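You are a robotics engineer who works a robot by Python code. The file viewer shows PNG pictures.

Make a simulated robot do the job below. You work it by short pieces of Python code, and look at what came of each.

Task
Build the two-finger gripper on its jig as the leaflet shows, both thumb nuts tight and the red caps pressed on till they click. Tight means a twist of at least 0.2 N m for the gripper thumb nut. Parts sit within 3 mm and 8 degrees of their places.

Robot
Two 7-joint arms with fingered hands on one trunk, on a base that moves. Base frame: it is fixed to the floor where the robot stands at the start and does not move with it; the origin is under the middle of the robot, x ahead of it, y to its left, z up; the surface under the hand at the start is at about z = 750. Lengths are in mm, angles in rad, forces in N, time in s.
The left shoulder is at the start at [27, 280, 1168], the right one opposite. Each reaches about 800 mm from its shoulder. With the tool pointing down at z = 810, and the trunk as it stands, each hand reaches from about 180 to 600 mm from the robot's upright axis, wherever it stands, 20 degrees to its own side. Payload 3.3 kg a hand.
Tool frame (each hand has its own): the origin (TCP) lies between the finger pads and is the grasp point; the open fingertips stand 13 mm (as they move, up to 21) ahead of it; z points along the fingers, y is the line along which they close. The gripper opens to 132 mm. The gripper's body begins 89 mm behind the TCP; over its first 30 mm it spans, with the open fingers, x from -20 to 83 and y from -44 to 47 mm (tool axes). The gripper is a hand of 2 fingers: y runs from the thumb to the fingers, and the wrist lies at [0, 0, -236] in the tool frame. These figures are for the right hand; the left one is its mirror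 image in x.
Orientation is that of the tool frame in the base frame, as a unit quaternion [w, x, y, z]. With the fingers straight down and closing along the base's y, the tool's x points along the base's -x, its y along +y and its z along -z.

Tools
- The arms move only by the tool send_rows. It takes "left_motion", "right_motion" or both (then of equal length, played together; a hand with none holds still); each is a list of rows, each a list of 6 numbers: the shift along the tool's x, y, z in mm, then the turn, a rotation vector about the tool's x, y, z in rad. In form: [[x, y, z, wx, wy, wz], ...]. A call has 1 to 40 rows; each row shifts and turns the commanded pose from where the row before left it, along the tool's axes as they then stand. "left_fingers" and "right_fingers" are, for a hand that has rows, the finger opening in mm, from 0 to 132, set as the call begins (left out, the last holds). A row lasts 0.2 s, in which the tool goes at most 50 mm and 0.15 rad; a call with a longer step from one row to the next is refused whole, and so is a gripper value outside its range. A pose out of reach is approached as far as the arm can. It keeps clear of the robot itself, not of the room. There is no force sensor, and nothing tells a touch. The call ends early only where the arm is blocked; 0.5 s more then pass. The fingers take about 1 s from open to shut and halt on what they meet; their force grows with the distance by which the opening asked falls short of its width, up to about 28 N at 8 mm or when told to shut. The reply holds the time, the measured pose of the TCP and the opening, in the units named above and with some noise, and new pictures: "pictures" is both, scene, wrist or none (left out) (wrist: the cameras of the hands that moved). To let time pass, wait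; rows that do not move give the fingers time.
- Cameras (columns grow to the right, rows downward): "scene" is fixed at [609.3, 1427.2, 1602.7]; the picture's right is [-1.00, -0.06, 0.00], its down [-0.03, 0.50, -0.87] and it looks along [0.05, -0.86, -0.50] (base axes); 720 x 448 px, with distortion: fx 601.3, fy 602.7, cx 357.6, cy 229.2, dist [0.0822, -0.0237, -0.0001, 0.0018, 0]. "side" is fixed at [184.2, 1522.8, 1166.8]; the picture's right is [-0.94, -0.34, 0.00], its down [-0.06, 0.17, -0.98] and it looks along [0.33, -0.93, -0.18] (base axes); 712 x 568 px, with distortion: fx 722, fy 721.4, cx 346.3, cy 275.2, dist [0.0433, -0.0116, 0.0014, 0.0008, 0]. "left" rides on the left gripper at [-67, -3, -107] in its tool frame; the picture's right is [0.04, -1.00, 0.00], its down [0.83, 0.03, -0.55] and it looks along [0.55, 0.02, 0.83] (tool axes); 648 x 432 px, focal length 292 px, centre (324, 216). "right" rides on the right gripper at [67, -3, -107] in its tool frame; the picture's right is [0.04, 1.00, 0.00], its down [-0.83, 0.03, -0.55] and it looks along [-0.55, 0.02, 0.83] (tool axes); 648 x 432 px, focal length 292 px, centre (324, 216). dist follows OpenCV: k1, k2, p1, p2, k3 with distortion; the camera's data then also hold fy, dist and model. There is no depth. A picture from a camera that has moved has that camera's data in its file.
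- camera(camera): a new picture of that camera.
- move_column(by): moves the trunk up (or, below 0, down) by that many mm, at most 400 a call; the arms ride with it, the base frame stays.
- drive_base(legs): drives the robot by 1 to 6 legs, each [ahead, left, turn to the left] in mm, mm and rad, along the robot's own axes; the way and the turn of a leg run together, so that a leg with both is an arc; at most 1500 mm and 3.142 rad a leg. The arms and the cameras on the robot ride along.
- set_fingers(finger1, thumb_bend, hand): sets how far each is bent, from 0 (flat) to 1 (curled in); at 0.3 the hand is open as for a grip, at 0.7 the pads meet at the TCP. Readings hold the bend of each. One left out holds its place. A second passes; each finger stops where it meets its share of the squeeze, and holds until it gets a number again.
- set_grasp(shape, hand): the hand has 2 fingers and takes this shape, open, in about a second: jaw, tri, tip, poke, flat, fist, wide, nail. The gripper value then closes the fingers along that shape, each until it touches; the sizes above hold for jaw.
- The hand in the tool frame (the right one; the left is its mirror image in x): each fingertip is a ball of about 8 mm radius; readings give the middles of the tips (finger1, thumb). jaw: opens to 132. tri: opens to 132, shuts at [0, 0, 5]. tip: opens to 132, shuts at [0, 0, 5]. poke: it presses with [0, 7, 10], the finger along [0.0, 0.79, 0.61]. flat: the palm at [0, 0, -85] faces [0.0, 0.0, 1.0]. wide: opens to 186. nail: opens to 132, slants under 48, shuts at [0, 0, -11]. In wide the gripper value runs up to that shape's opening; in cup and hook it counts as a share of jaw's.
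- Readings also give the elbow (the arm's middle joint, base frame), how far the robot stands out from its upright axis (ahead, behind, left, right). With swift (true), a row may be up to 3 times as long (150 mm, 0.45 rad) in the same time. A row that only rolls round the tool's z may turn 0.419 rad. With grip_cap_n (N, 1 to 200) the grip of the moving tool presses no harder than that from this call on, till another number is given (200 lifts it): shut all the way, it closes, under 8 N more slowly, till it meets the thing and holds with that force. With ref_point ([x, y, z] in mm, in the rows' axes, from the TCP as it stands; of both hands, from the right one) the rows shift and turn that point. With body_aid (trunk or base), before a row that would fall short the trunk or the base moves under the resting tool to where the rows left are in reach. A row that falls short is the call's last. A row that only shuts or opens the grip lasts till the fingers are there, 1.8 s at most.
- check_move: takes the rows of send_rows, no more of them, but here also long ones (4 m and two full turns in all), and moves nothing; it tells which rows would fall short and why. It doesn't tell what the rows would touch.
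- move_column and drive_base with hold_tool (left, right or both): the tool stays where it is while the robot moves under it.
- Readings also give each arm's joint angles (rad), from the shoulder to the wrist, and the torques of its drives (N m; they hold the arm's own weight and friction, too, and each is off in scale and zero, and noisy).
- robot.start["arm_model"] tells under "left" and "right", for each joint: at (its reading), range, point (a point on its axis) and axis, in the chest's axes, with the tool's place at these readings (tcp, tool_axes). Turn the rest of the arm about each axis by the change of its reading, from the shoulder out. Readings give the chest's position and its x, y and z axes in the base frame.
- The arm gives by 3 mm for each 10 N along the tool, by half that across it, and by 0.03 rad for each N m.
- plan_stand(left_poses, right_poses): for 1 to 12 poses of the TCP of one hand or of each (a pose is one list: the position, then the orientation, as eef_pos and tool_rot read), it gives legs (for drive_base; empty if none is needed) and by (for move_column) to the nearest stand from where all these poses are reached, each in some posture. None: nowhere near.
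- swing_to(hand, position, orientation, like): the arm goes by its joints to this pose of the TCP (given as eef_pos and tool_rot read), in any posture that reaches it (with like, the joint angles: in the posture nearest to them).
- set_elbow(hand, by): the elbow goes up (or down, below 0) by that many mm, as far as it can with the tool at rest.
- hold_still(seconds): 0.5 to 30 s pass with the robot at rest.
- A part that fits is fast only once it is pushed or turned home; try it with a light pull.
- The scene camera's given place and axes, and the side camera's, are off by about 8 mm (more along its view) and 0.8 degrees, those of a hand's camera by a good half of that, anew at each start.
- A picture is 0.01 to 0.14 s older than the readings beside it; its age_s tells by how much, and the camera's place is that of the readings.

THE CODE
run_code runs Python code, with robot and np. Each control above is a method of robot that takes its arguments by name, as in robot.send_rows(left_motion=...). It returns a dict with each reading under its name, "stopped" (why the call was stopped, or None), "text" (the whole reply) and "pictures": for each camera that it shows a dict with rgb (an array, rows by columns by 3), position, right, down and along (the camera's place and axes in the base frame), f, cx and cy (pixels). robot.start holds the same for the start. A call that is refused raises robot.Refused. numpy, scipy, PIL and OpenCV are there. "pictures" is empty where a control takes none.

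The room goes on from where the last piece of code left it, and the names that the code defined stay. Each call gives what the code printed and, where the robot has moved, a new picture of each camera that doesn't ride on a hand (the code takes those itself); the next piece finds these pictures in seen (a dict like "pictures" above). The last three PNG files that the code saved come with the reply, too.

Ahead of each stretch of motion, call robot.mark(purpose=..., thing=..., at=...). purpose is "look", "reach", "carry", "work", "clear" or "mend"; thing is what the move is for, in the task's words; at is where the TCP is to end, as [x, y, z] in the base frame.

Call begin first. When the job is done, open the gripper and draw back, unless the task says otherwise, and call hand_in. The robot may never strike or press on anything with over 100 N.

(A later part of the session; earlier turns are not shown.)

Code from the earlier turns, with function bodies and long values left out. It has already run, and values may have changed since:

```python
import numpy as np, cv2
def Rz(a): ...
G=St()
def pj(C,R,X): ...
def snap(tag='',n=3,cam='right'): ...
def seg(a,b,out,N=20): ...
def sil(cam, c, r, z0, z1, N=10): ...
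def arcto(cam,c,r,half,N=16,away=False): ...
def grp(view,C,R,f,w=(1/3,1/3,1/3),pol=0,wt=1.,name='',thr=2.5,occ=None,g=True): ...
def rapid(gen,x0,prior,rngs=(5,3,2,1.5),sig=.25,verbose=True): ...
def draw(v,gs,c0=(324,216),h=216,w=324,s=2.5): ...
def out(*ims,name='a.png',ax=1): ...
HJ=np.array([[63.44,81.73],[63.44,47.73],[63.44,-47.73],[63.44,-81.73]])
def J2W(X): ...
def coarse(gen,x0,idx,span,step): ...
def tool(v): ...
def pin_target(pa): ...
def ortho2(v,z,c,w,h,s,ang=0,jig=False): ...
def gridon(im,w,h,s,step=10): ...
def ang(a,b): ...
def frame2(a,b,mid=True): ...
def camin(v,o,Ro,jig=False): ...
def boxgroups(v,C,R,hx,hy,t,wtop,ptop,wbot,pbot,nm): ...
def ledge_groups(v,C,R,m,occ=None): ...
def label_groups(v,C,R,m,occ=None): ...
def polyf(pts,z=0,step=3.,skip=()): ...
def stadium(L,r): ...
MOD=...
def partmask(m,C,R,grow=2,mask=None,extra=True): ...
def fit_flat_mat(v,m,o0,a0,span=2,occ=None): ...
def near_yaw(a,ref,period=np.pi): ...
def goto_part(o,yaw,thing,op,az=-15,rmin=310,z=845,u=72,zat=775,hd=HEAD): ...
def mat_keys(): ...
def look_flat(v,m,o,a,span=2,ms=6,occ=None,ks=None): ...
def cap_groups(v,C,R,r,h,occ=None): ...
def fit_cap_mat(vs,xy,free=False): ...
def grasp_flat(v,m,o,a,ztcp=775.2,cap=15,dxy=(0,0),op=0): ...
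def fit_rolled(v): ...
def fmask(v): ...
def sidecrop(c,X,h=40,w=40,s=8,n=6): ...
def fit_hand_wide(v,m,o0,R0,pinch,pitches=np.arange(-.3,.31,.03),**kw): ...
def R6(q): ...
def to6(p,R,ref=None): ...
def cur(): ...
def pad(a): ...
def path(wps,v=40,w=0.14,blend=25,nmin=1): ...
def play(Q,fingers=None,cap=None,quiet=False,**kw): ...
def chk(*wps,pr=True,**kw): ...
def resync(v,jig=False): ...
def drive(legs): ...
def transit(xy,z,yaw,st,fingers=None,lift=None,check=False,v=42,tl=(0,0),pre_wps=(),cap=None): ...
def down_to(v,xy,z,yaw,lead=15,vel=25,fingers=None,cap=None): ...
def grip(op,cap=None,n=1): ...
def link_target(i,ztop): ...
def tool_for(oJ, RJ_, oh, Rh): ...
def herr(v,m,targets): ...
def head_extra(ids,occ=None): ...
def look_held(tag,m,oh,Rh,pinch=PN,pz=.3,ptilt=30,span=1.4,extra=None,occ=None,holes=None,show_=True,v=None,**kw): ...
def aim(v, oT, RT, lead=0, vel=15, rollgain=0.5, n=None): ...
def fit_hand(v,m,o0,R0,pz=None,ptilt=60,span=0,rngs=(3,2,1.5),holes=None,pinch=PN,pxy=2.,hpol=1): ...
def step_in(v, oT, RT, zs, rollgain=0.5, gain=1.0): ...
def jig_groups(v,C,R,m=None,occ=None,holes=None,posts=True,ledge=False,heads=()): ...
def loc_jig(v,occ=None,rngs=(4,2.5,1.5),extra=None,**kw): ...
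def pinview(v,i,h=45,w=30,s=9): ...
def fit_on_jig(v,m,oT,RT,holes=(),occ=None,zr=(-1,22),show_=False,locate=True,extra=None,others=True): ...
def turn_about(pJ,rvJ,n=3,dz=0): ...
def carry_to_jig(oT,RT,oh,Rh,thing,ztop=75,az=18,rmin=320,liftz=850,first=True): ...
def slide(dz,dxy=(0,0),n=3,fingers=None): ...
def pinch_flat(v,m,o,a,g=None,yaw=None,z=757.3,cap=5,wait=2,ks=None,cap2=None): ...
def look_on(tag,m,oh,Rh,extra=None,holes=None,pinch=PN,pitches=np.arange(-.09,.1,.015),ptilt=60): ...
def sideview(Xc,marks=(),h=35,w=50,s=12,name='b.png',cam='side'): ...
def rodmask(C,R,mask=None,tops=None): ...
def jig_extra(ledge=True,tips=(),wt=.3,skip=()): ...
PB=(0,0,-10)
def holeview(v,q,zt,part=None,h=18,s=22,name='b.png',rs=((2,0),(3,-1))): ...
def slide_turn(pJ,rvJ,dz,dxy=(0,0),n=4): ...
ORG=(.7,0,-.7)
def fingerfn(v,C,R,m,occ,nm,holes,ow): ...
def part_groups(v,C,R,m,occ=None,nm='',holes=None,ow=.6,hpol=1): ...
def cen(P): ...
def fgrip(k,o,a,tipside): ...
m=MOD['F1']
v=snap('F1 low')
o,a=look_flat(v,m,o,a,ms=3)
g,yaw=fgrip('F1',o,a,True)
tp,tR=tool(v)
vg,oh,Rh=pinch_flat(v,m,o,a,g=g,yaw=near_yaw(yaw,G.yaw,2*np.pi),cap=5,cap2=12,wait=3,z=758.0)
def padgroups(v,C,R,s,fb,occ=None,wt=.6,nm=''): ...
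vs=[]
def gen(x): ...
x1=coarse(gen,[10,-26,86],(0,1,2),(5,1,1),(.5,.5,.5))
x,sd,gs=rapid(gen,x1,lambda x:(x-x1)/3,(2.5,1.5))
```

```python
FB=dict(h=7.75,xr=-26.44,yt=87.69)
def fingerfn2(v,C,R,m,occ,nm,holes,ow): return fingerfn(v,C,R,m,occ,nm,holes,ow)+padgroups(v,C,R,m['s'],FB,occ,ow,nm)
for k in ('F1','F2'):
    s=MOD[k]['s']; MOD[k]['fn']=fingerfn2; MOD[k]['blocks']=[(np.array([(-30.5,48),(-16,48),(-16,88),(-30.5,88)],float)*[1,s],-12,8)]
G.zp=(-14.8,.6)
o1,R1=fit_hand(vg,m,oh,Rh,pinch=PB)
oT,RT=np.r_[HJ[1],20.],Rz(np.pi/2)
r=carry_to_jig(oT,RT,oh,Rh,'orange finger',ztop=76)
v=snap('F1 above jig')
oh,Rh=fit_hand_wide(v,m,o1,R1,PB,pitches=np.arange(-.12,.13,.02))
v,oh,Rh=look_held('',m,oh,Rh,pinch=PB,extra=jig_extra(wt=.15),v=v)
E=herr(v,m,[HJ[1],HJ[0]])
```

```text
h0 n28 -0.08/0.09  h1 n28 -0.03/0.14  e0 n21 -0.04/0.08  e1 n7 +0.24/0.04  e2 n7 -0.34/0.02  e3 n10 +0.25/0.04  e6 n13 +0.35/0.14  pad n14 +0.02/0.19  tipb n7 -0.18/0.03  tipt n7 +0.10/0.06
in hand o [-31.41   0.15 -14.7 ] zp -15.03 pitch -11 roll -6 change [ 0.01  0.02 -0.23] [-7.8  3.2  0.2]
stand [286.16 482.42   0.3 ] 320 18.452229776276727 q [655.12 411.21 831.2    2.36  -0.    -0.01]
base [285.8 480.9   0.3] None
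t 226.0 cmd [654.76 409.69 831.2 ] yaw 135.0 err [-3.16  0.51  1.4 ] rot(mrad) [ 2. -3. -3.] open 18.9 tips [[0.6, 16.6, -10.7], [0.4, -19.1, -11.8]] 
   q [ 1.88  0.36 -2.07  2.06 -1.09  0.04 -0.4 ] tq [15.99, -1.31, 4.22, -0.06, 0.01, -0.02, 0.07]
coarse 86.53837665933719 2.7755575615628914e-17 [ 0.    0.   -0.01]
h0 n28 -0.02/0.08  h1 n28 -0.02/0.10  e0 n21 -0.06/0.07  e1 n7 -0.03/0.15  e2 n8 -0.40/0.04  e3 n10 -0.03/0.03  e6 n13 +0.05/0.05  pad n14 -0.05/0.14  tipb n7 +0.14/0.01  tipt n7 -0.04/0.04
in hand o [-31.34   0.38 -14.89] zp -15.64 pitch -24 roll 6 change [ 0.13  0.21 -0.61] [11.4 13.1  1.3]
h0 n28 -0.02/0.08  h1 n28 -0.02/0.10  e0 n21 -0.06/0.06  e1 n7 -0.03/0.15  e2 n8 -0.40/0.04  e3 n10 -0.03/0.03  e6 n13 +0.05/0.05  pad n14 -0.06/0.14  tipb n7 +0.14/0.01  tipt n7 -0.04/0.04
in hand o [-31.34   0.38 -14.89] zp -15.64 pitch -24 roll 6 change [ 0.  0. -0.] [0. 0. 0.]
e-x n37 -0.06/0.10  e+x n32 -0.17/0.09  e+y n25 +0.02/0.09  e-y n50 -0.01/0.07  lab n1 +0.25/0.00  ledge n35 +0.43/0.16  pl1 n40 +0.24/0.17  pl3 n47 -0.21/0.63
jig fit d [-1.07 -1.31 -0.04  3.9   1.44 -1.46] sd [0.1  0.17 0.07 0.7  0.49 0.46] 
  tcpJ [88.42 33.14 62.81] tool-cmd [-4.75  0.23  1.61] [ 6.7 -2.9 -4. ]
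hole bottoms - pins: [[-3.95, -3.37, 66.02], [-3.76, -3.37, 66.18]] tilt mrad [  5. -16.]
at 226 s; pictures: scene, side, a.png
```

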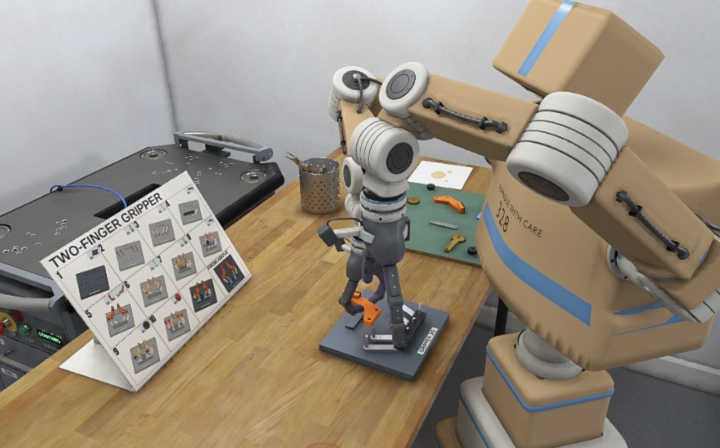

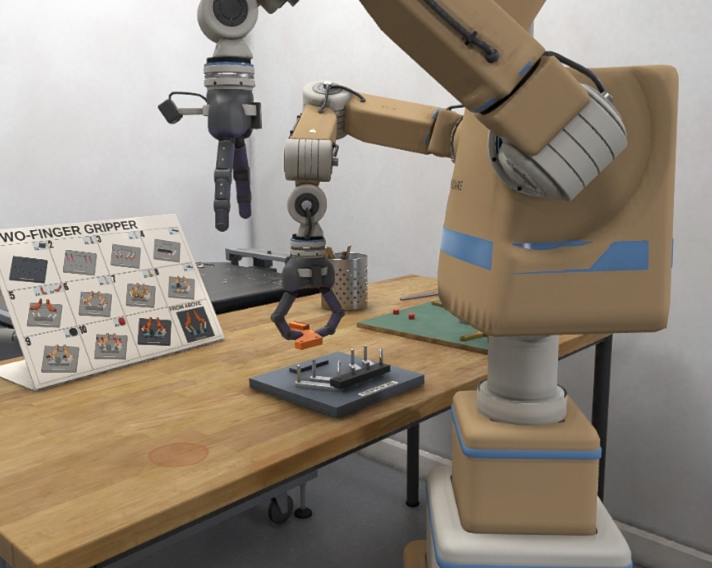

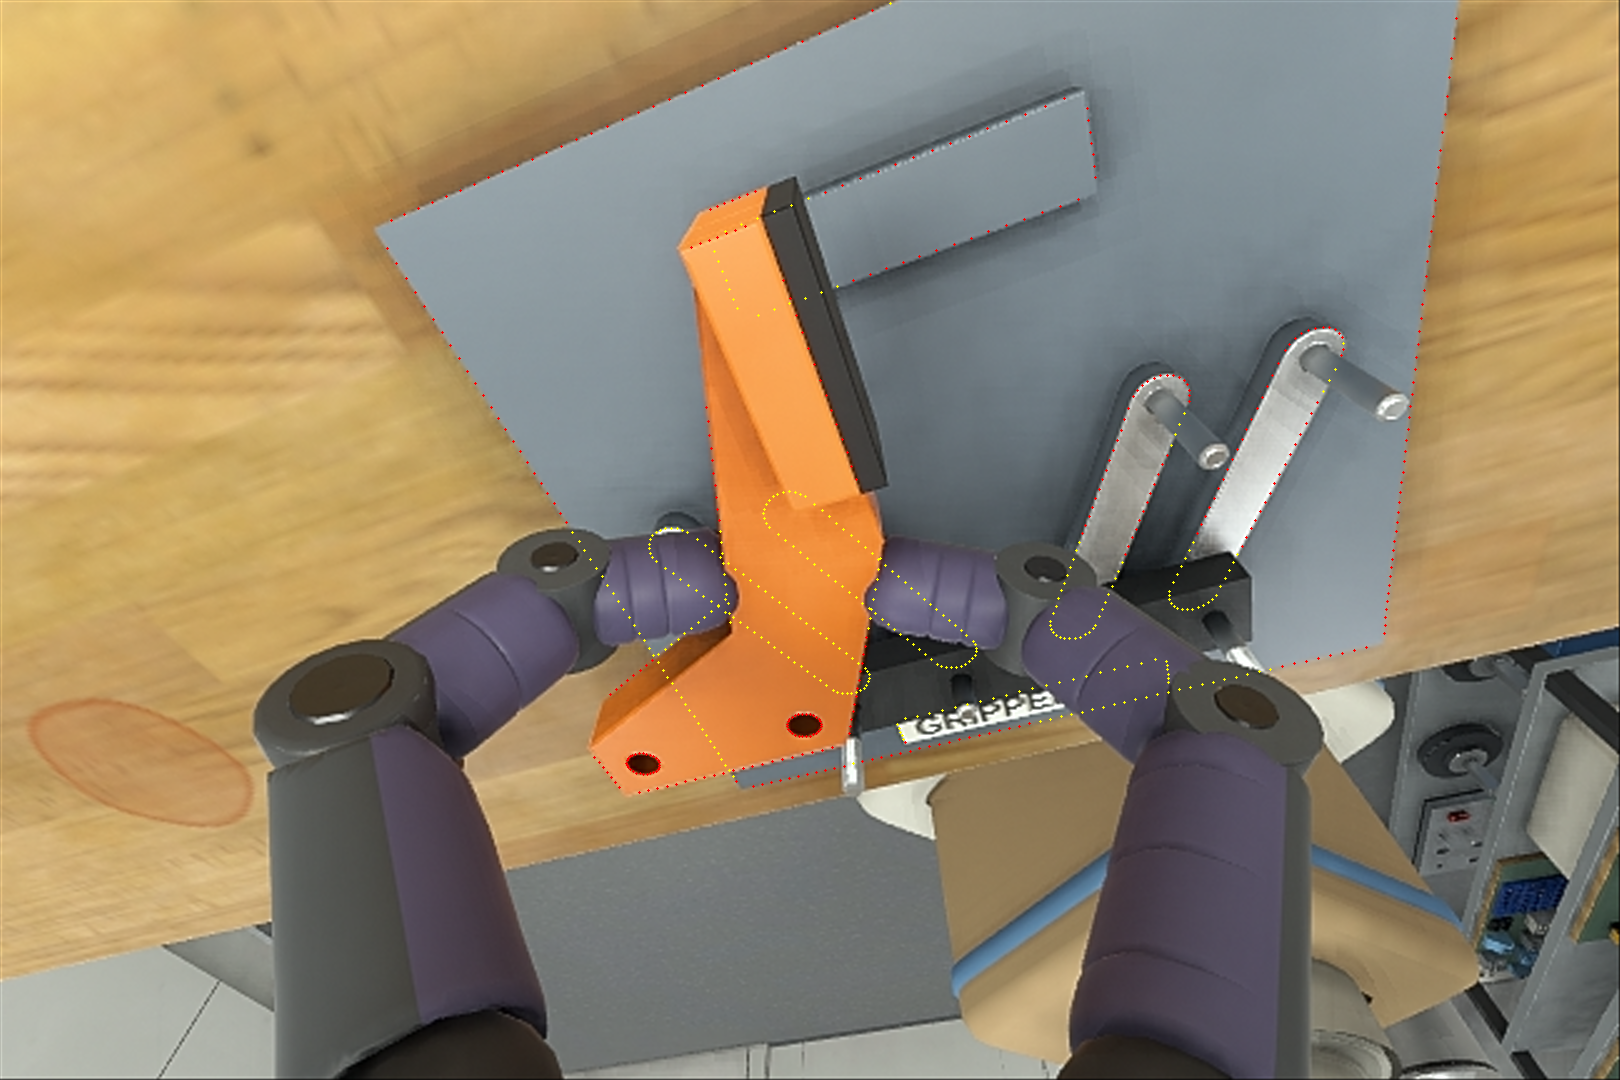

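```python
def pintip(vs,i,show=None):
    def gen(x):
        gs=[]
        for v_ in vs:
            C,R=v_['CJ'],v_['RJ']; q=np.r_[x[:2],35.6]
            gs.append(grp(v_,C,R,arcto(C,q,2.95,1.4,14,away=True),None,0,1,'arc%d'%v_['id'],thr=4))
            gs.append(grp(v_,C,R,sil(C,q,3,27,34,6),None,0,1,'sil%d'%v_['id'],thr=3))
        return gs
    x1=coarse(gen,HJ[i],(0,1),(1.2,1.2),(.3,.3)); x,sd,gs=rapid(gen,x1,lambda x:(x-x1)/1.,(1.5,1.))
    print('pin',i,'tip offset',x-HJ[i],sd)
    return x,[draw(v_,gs,c0=pj(v_['CJ'],v_['RJ'],np.r_[x,33]),h=20,w=20,s=9) for v_ in vs]
byt=lambda t:[x for x in G.views if x['tag']==t][-1]
rows_=[]; TIP={}
for i,vs in ((0,[byt('L5 released'),byt('L4 released'),byt('bar on all')]),(1,[byt('L5 released'),byt('L4 released'),byt('L4 on post')]),(2,[byt('L4 released'),byt('bar slide'),v]),(3,[byt('L4 released'),byt('L4 released'),v])):
    TIP[i],ims=pintip(vs,i); rows_.append(np.concatenate(ims,0))
out(*rows_)
```

```text
arc81 n14 +0.18/0.59  sil81 n12 -0.06/0.10  arc90 n8 +0.00/0.50  sil90 n12 -0.13/0.24  arc97 n4 -0.53/0.42  sil97 n7 +0.05/0.13
pin 0 tip offset [0.09 0.46] [0.02 0.03]
arc81 n14 +0.13/0.44  sil81 n9 -0.85/0.14  arc90 n13 +0.27/0.52  sil90 n12 -0.20/0.11  arc88 n12 +0.45/0.18  sil88 n11 -0.07/0.38
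pin 1 tip offset [-0.09  0.32] [0.02 0.04]
arc90 n12 -0.26/0.63  sil90 n8 -0.34/0.11  arc98 n11 -0.65/0.60  sil98 n12 -0.23/0.27  arc103 n14 +0.40/0.54  sil103 n12 -0.12/0.82
pin 2 tip offset [-0.06 -0.13] [0.03 0.02]
arc90 n24 +0.10/0.19  sil90 n24 +0.29/0.15  arc103 n13 +0.65/0.46  sil103 n12 -0.55/0.52
pin 3 tip offset [-0.37 -0.37] [0.02 0.02]
at 226 s; pictures: a.png
```

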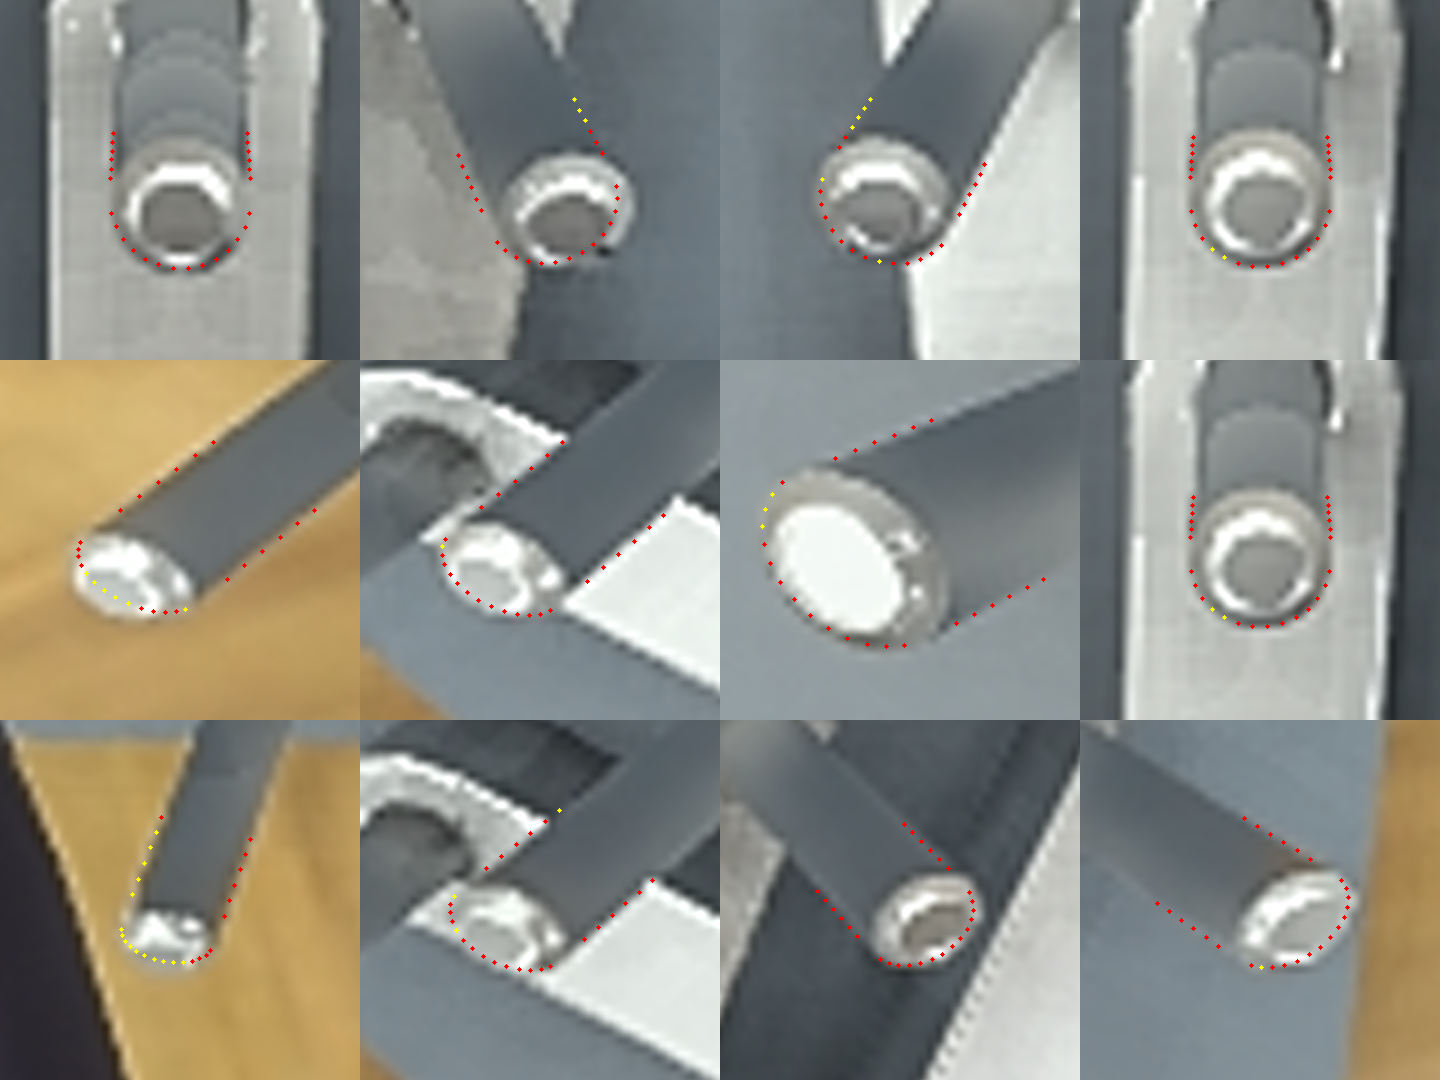

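```python
G.zp=(-15.5,.5); oTa=oT+[0,.2,0]
aim(v,np.r_[oTa[:2],52.3],RT,lead=8,rollgain=.7)
v,oh,Rh=look_held('F1 near',m,oh,Rh,pinch=PB,extra=jig_extra(wt=.15))
E=herr(v,m,[HJ[1],HJ[0]])
```

```text
t 226.8 cmd [655.18 411.73 806.81] yaw 135.1 err [ 0.22  0.47 -1.61] rot(mrad) [-5. -2. -5.] open 18.9 tips [[0.6, 16.6, -10.7], [0.4, -19.1, -11.8]] 
   q [ 1.81  0.35 -2.1   1.98 -1.06  0.01 -0.46] tq [16.78, -0.61, 4.33, 0.53, 0.16, -0.08, 0.14]
h0 n28 -0.01/0.07  h1 n28 -0.01/0.09  e0 n21 -0.00/0.08  e1 n7 -0.03/0.13  e2 n8 -0.32/0.07  e3 n10 -0.02/0.01  e6 n13 +0.00/0.09  pad n14 -0.02/0.13  tipb n7 +0.13/0.00  tipt n7 -0.07/0.09
in hand o [-31.34   0.37 -14.89] zp -15.63 pitch -24 roll 6 change [-0.01 -0.01  0.01] [ 0.  -0.2 -0.1]
e-x n16 -0.04/0.11  e+x n34 -0.21/0.11  e+y n30 +0.00/0.06  e-y n48 -0.01/0.06  ledge n35 +0.59/0.18  pl0 n12 +0.10/0.04  pl1 n37 +0.17/0.36  pl3 n45 -0.27/0.68
jig fit d [-0.03 -1.51  1.04  0.65  1.3  -2.  ] sd [0.08 0.15 0.06 0.63 0.43 0.38] 
  tcpJ [92.53 36.02 36.79] tool-cmd [-0.26 -0.8  -0.02] [-3.3 -0.6 -5.8]
hole bottoms - pins: [[0.19, -0.45, 40.19], [0.39, -0.45, 40.1]] tilt mrad [-3. -7.]
at 227 s; pictures: scene, side, a.png
```

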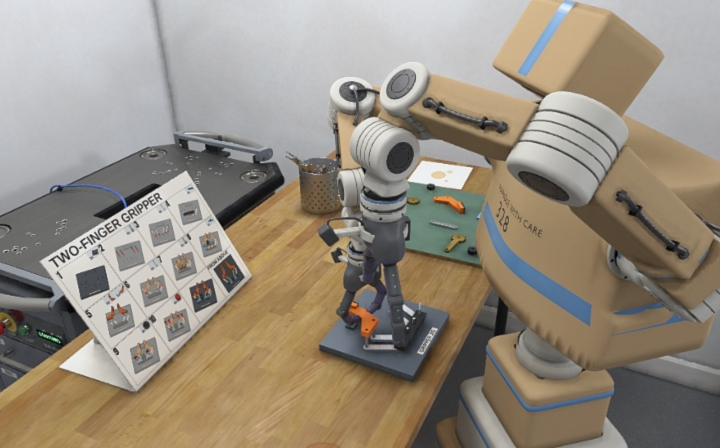

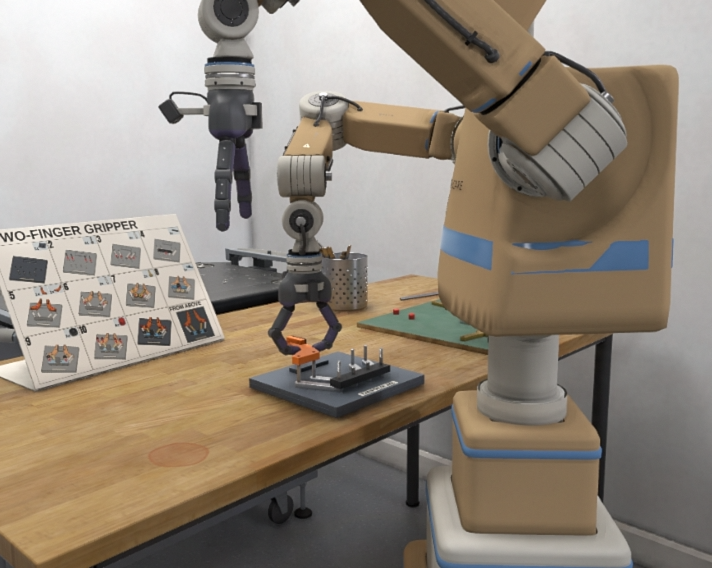

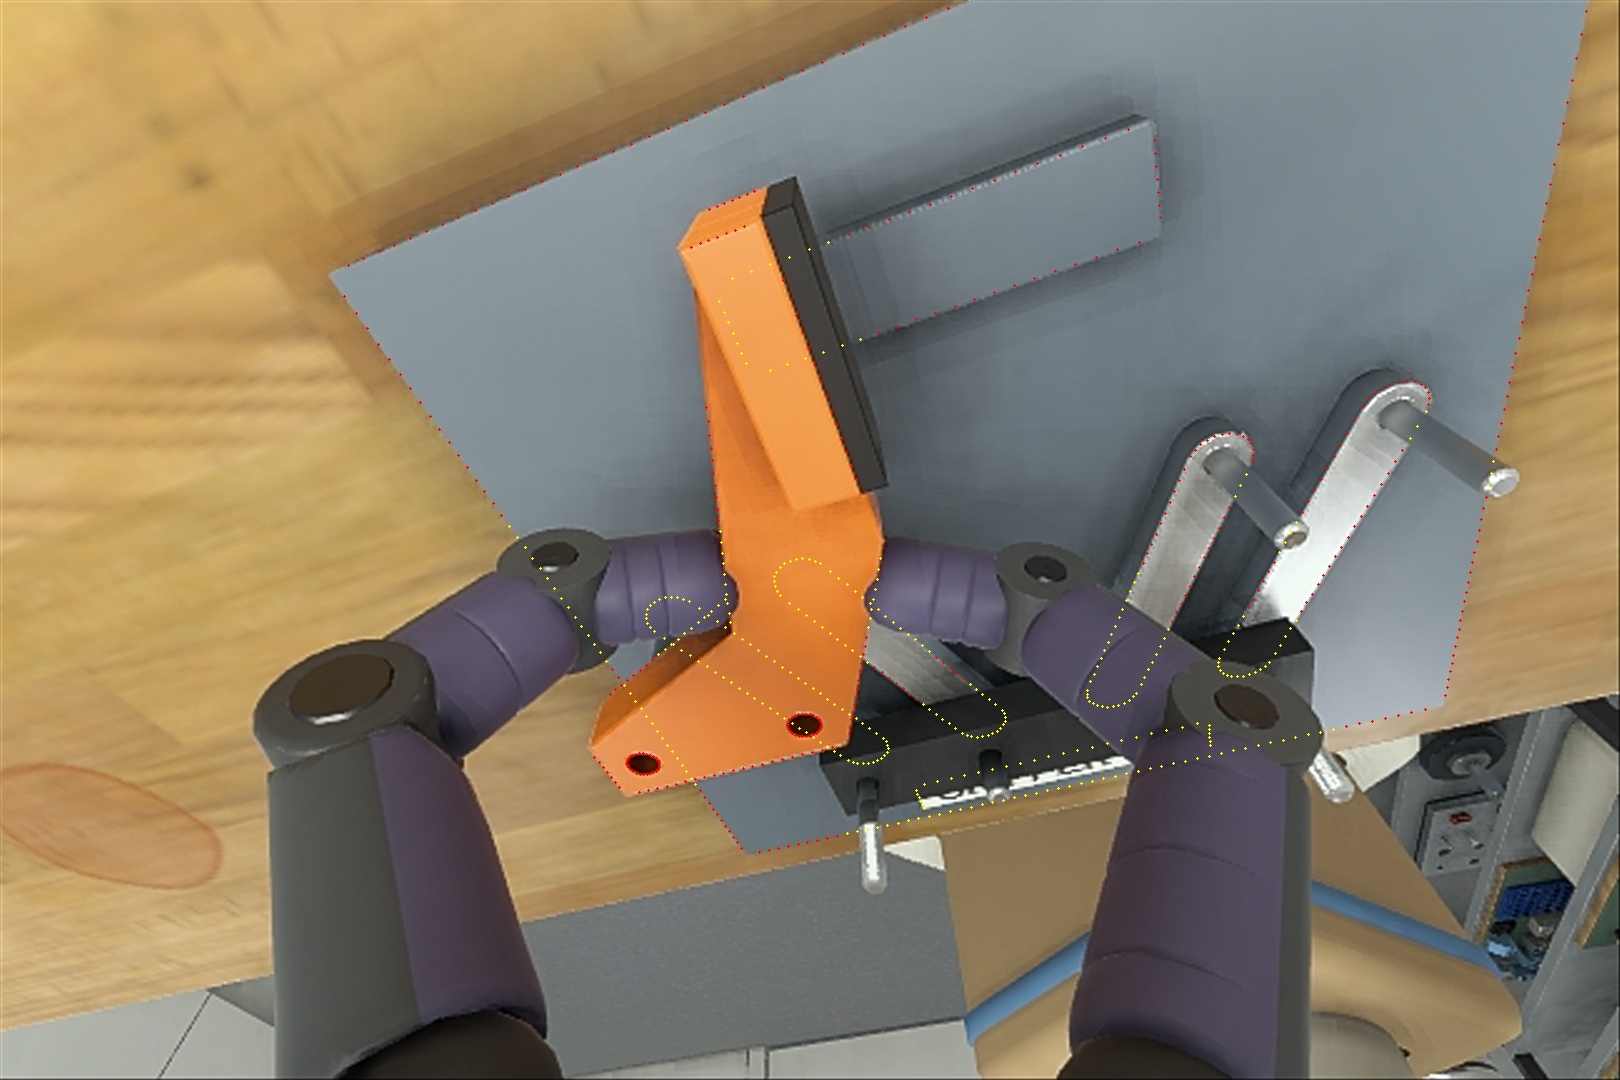

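```python
v0=v
slide(-10,(-.2,.55),n=4)
v,oh,Rh=look_on('F1 on',m,oh,Rh,extra=jig_extra(wt=.15),holes=[0,1],pinch=PB,pitches=np.arange(-.12,.13,.015))
E=herr(v,m,[HJ[1],HJ[0]])
```

```text
t 228.0 cmd [655.21 412.31 796.81] yaw 135.1 err [ 1.39  0.19 -0.21] rot(mrad) [-4.  0.  6.] open 18.9 tips [[0.6, 16.6, -10.7], [0.4, -19.1, -11.8]] 
   q [ 1.78  0.34 -2.11  1.96 -1.05 -0.01 -0.48] tq [16.65, -1.05, 3.97, 0.06, 0.09, -0.12, 0.0]
coarse 90.84917586690959 0.0 [ 0.    0.   -0.01]
h0 n28 -0.01/0.07  h1 n28 -0.05/0.06  e0 n21 +0.00/0.04  e1 n7 -0.06/0.14  e2 n8 -0.35/0.03  e3 n10 -0.04/0.05  e6 n13 -0.04/0.17  pad n14 -0.00/0.14  tipb n7 +0.13/0.02  tipt n7 -0.06/0.03
in hand o [-31.35   0.37 -14.89] zp -15.59 pitch -22 roll 6 change [-0.01 -0.01  0.04] [ 0.5 -1.2 -0.1]
h0 n28 -0.01/0.07  h1 n28 -0.05/0.06  e0 n21 +0.00/0.04  e1 n7 -0.06/0.14  e2 n8 -0.35/0.03  e3 n10 -0.04/0.05  e6 n13 -0.04/0.17  pad n14 -0.00/0.14  tipb n7 +0.13/0.02  tipt n7 -0.06/0.03
in hand o [-31.35   0.37 -14.89] zp -15.59 pitch -22 roll 6 change [-0. -0.  0.] [-0. -0.  0.]
e-x n16 -0.08/0.11  e+x n33 -0.30/0.08  e+y n31 +0.02/0.05  e-y n41 +0.00/0.07  ledge n37 +0.73/0.23  pl0 n18 +0.12/0.06  pl1 n37 +0.24/0.28  pl3 n45 -0.06/0.70
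jig fit d [-0.91 -1.38  0.53  2.47  0.54 -1.79] sd [0.07 0.13 0.06 0.59 0.43 0.38] 
  tcpJ [92.34 37.13 27.37] tool-cmd [-0.03 -0.29  0.56] [-1.2 -0.6  3.1]
hole bottoms - pins: [[-0.11, 0.4, 30.82], [-0.23, 0.4, 30.82]] tilt mrad [ 0. -5.]
at 228 s; pictures: scene, side, a.png
```

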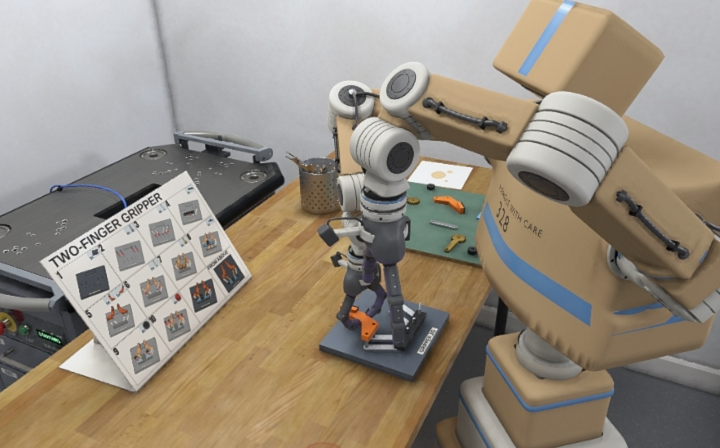

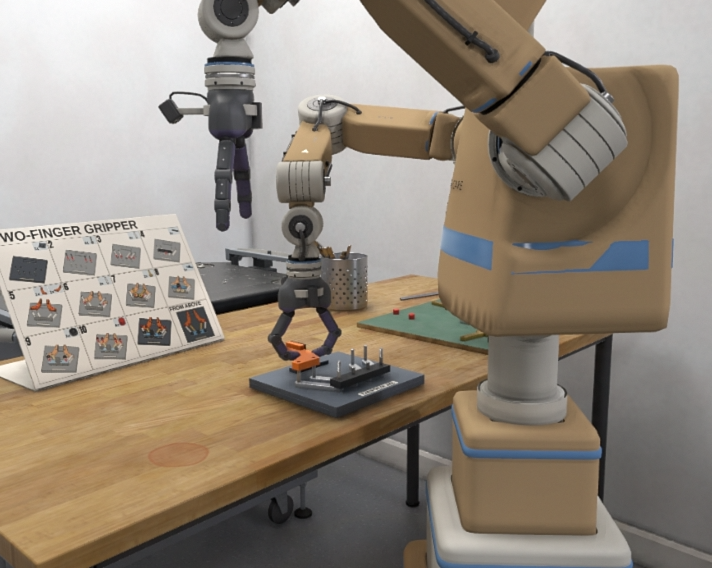

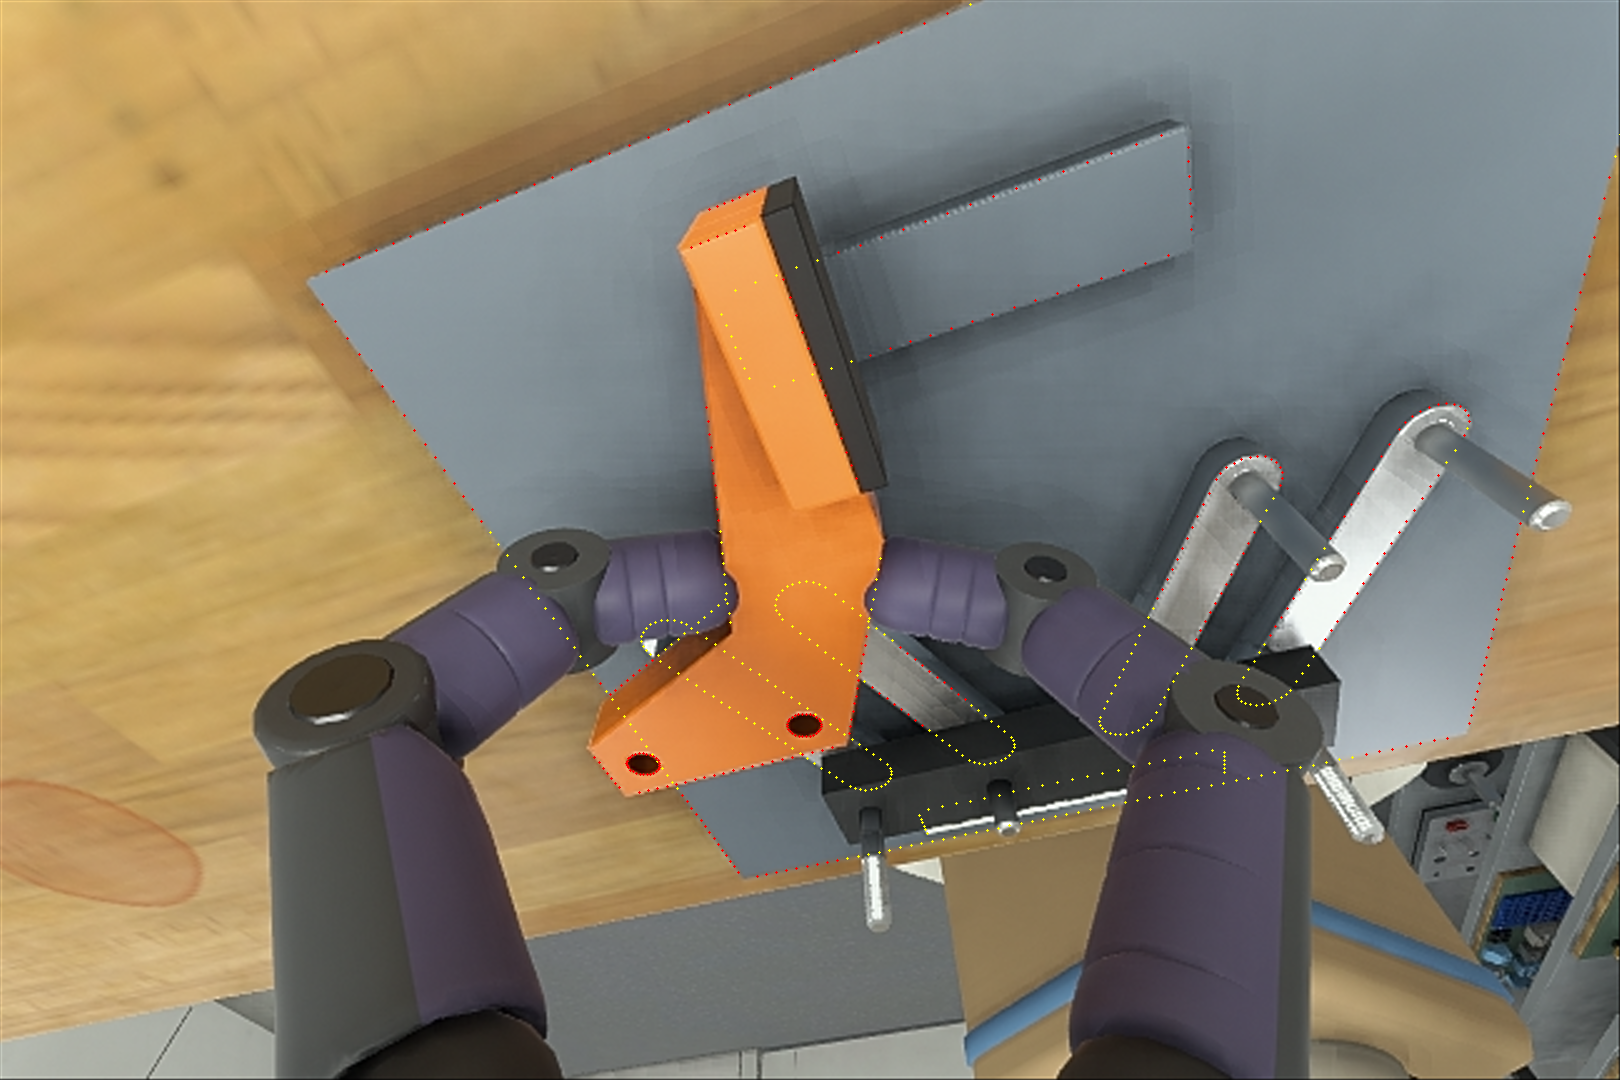

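```python
slide(-14,(0.1,-.15),n=4)
v,oh,Rh=look_on('F1 slide',m,oh,Rh,extra=jig_extra(wt=.15),holes=[],pinch=PB,pitches=np.arange(-.12,.13,.015))
E=herr(v,m,[HJ[1],HJ[0]])
```

```text
t 229.1 cmd [655.25 412.14 782.81] yaw 135.1 err [-0.45 -1.64  0.09] rot(mrad) [-4. -2.  6.] open 18.6 tips [[0.6, 16.6, -10.7], [0.4, -19.1, -11.8]] 
   q [ 1.75  0.34 -2.13  1.94 -1.04 -0.04 -0.5 ] tq [16.7, -0.83, 4.67, 1.1, 0.07, -0.08, 0.01]
coarse 61.845877247910245 -0.015 [ 0.7   0.   -0.01]
e0 n19 -0.02/0.07  e1 n7 -0.10/0.15  e2 n8 -0.29/0.17  e3 n10 -0.04/0.06  e6 n13 -0.13/0.19  pad n14 -0.00/0.23  tipb n7 +0.12/0.01  tipt n7 -0.06/0.05
in hand o [-31.34   0.31 -14.64] zp -15.15 pitch -16 roll 23 change [-0.72 -0.03  0.45] [16.8  8.6  4. ]
e0 n19 -0.02/0.10  e1 n7 -0.09/0.14  e2 n8 -0.29/0.16  e3 n10 -0.04/0.07  e6 n13 -0.15/0.20  pad n14 -0.01/0.17  tipb n7 +0.11/0.03  tipt n7 -0.05/0.09
in hand o [-31.34   0.31 -14.63] zp -15.14 pitch -16 roll 23 change [-0. -0.  0.] [ 0.  -0.  -0.1]
e-x n15 -0.06/0.08  e+x n33 -0.05/0.12  e+y n37 +0.01/0.09  e-y n29 +0.01/0.11  ledge n35 +0.65/0.54  pl0 n21 +0.18/0.08  pl1 n30 +0.50/0.54  pl2 n11 -0.07/0.21  pl3 n42 -0.02/0.42
jig fit d [-0.39 -0.48 -0.2   2.25  2.06 -1.87] sd [0.06 0.11 0.06 0.54 0.44 0.38] 
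  tcpJ [92.11 35.69 13.11] tool-cmd [-0.84 -1.35  0.3 ] [-2.2  0.   3.3]
hole bottoms - pins: [[-0.31, -0.77, 16.3], [-0.29, -0.77, 16.87]] tilt mrad [17. -5.]
at 229 s; pictures: scene, side, a.png
```

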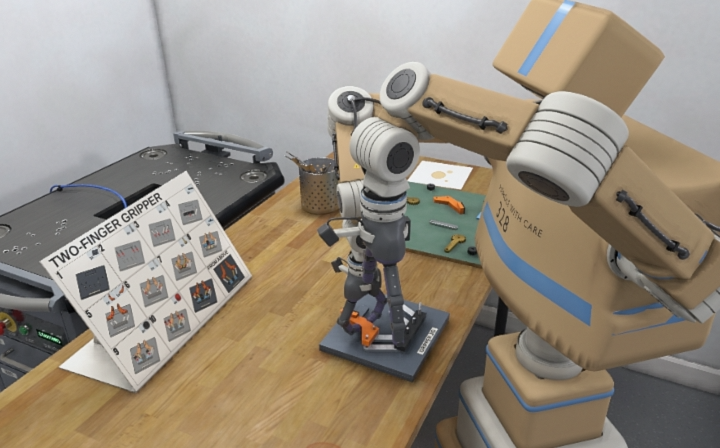

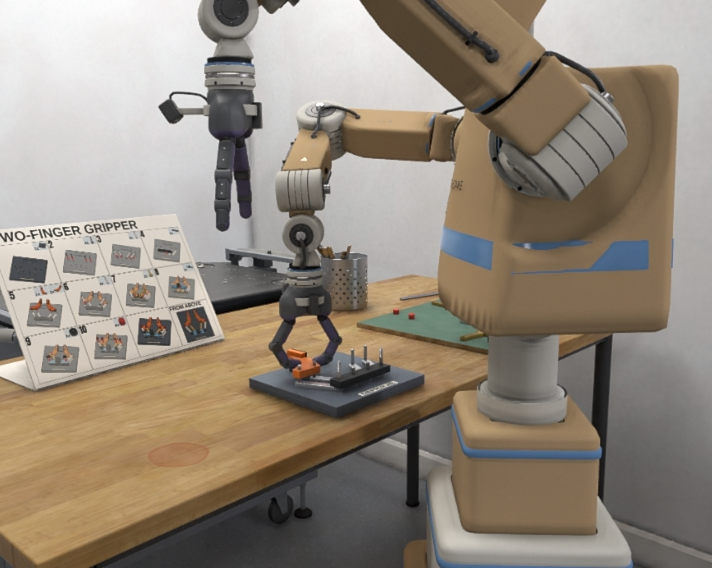

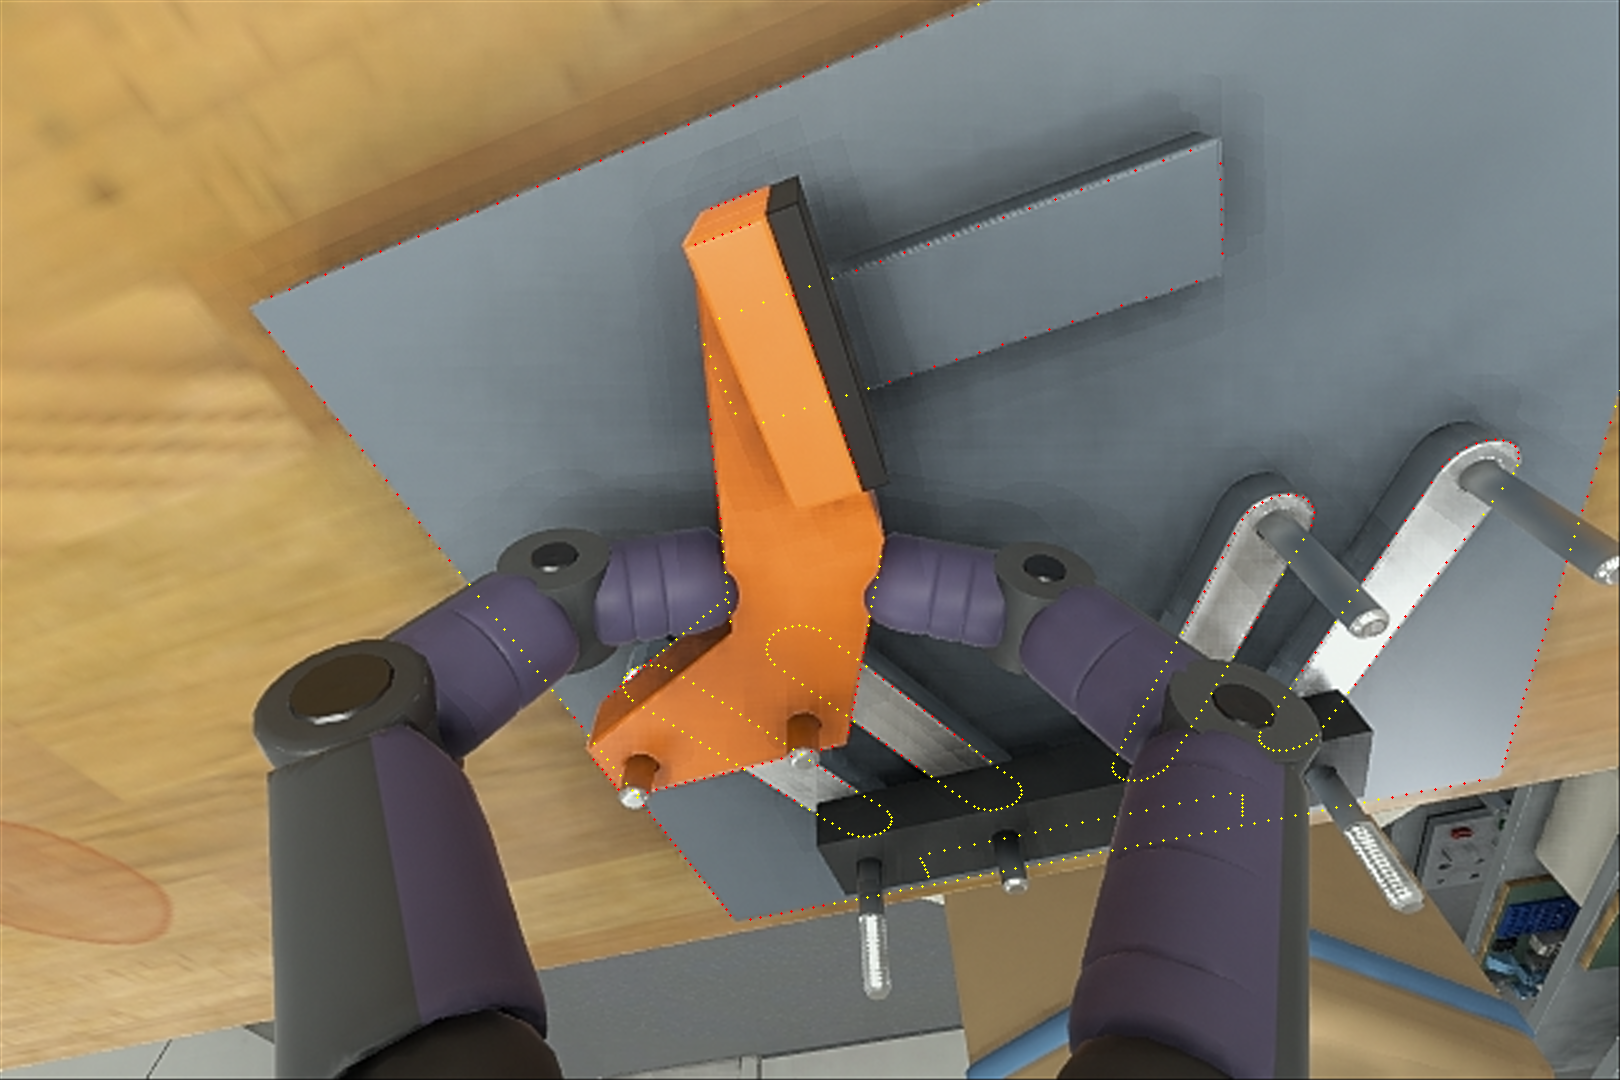

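```python
slide(-8.2,(0.2,.6),n=3)
robot.mark(purpose='clear',thing='orange finger',at=(G.p+[0,0,70]).tolist())
grip(34,5)
vr=snap('F1 released'); G.heldmask=None
o_,R_=fit_on_jig(vr,m,oT,RT,zr=(-1,8),extra=jig_extra(wt=.15))
print('tip dz',(o_+R_@[-21,-80,0])[2]-20)
sideview(J2W([90,50,20]),h=30,w=45,s=12)
```

```text
t 229.9 cmd [655.67 412.61 774.61] yaw 135.1 err [-0.57  0.79  1.69] rot(mrad) [-4.  0.  6.] open 17.7 tips [[0.6, 16.6, -10.7], [0.4, -19.1, -11.8]] 
   q [ 1.73  0.33 -2.13  1.92 -1.03 -0.05 -0.51] tq [14.95, -0.81, 3.36, 0.74, 0.23, -0.26, 0.05]
t 231.1 cmd [655.67 412.61 774.61] yaw 135.1 err [-1.27 -0.11 -1.21] rot(mrad) [-4.  0.  6.] open 33.4 tips [[-0.1, 25.0, -11.8], [1.0, -26.1, -11.1]] 
   q [ 1.72  0.33 -2.14  1.92 -1.03 -0.06 -0.52] tq [17.22, -0.58, 3.98, 0.57, 0.07, -0.02, 0.02]
e-x n14 -0.10/0.09  e+x n33 -0.25/0.13  e+y n37 +0.00/0.10  e-y n21 +0.01/0.07  ledge n35 +0.59/0.48  pl0 n27 +0.14/0.11  pl1 n26 +0.40/0.92  pl2 n18 +0.09/0.13  pl3 n35 -0.05/0.36
jig fit d [ 0.52 -0.86  0.1   2.58  1.49 -0.76] sd [0.05 0.1  0.06 0.53 0.43 0.38] 
  tcpJ [92.16 36.78  4.34] tool-cmd [-0.79 -0.83 -0.27] [-0.4  0.1  3.9]
e0 n16 -0.40/0.22  e1 n7 +0.11/0.03  e2 n19 -0.25/0.09  e3 n20 +0.14/0.08  e6 n21 +0.04/0.31  pad n14 +0.04/0.16  tipb n7 -0.34/0.06  tipt n7 +0.19/0.13
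on jig: dz 0.54 pitch 11 roll 3 mrad; holes dz [np.float64(0.54), np.float64(0.16)] sd [0.12 0.32 0.24]
tip dz 0.5733735345862492
at 231 s; pictures: scene, side, a.png, b.png
```

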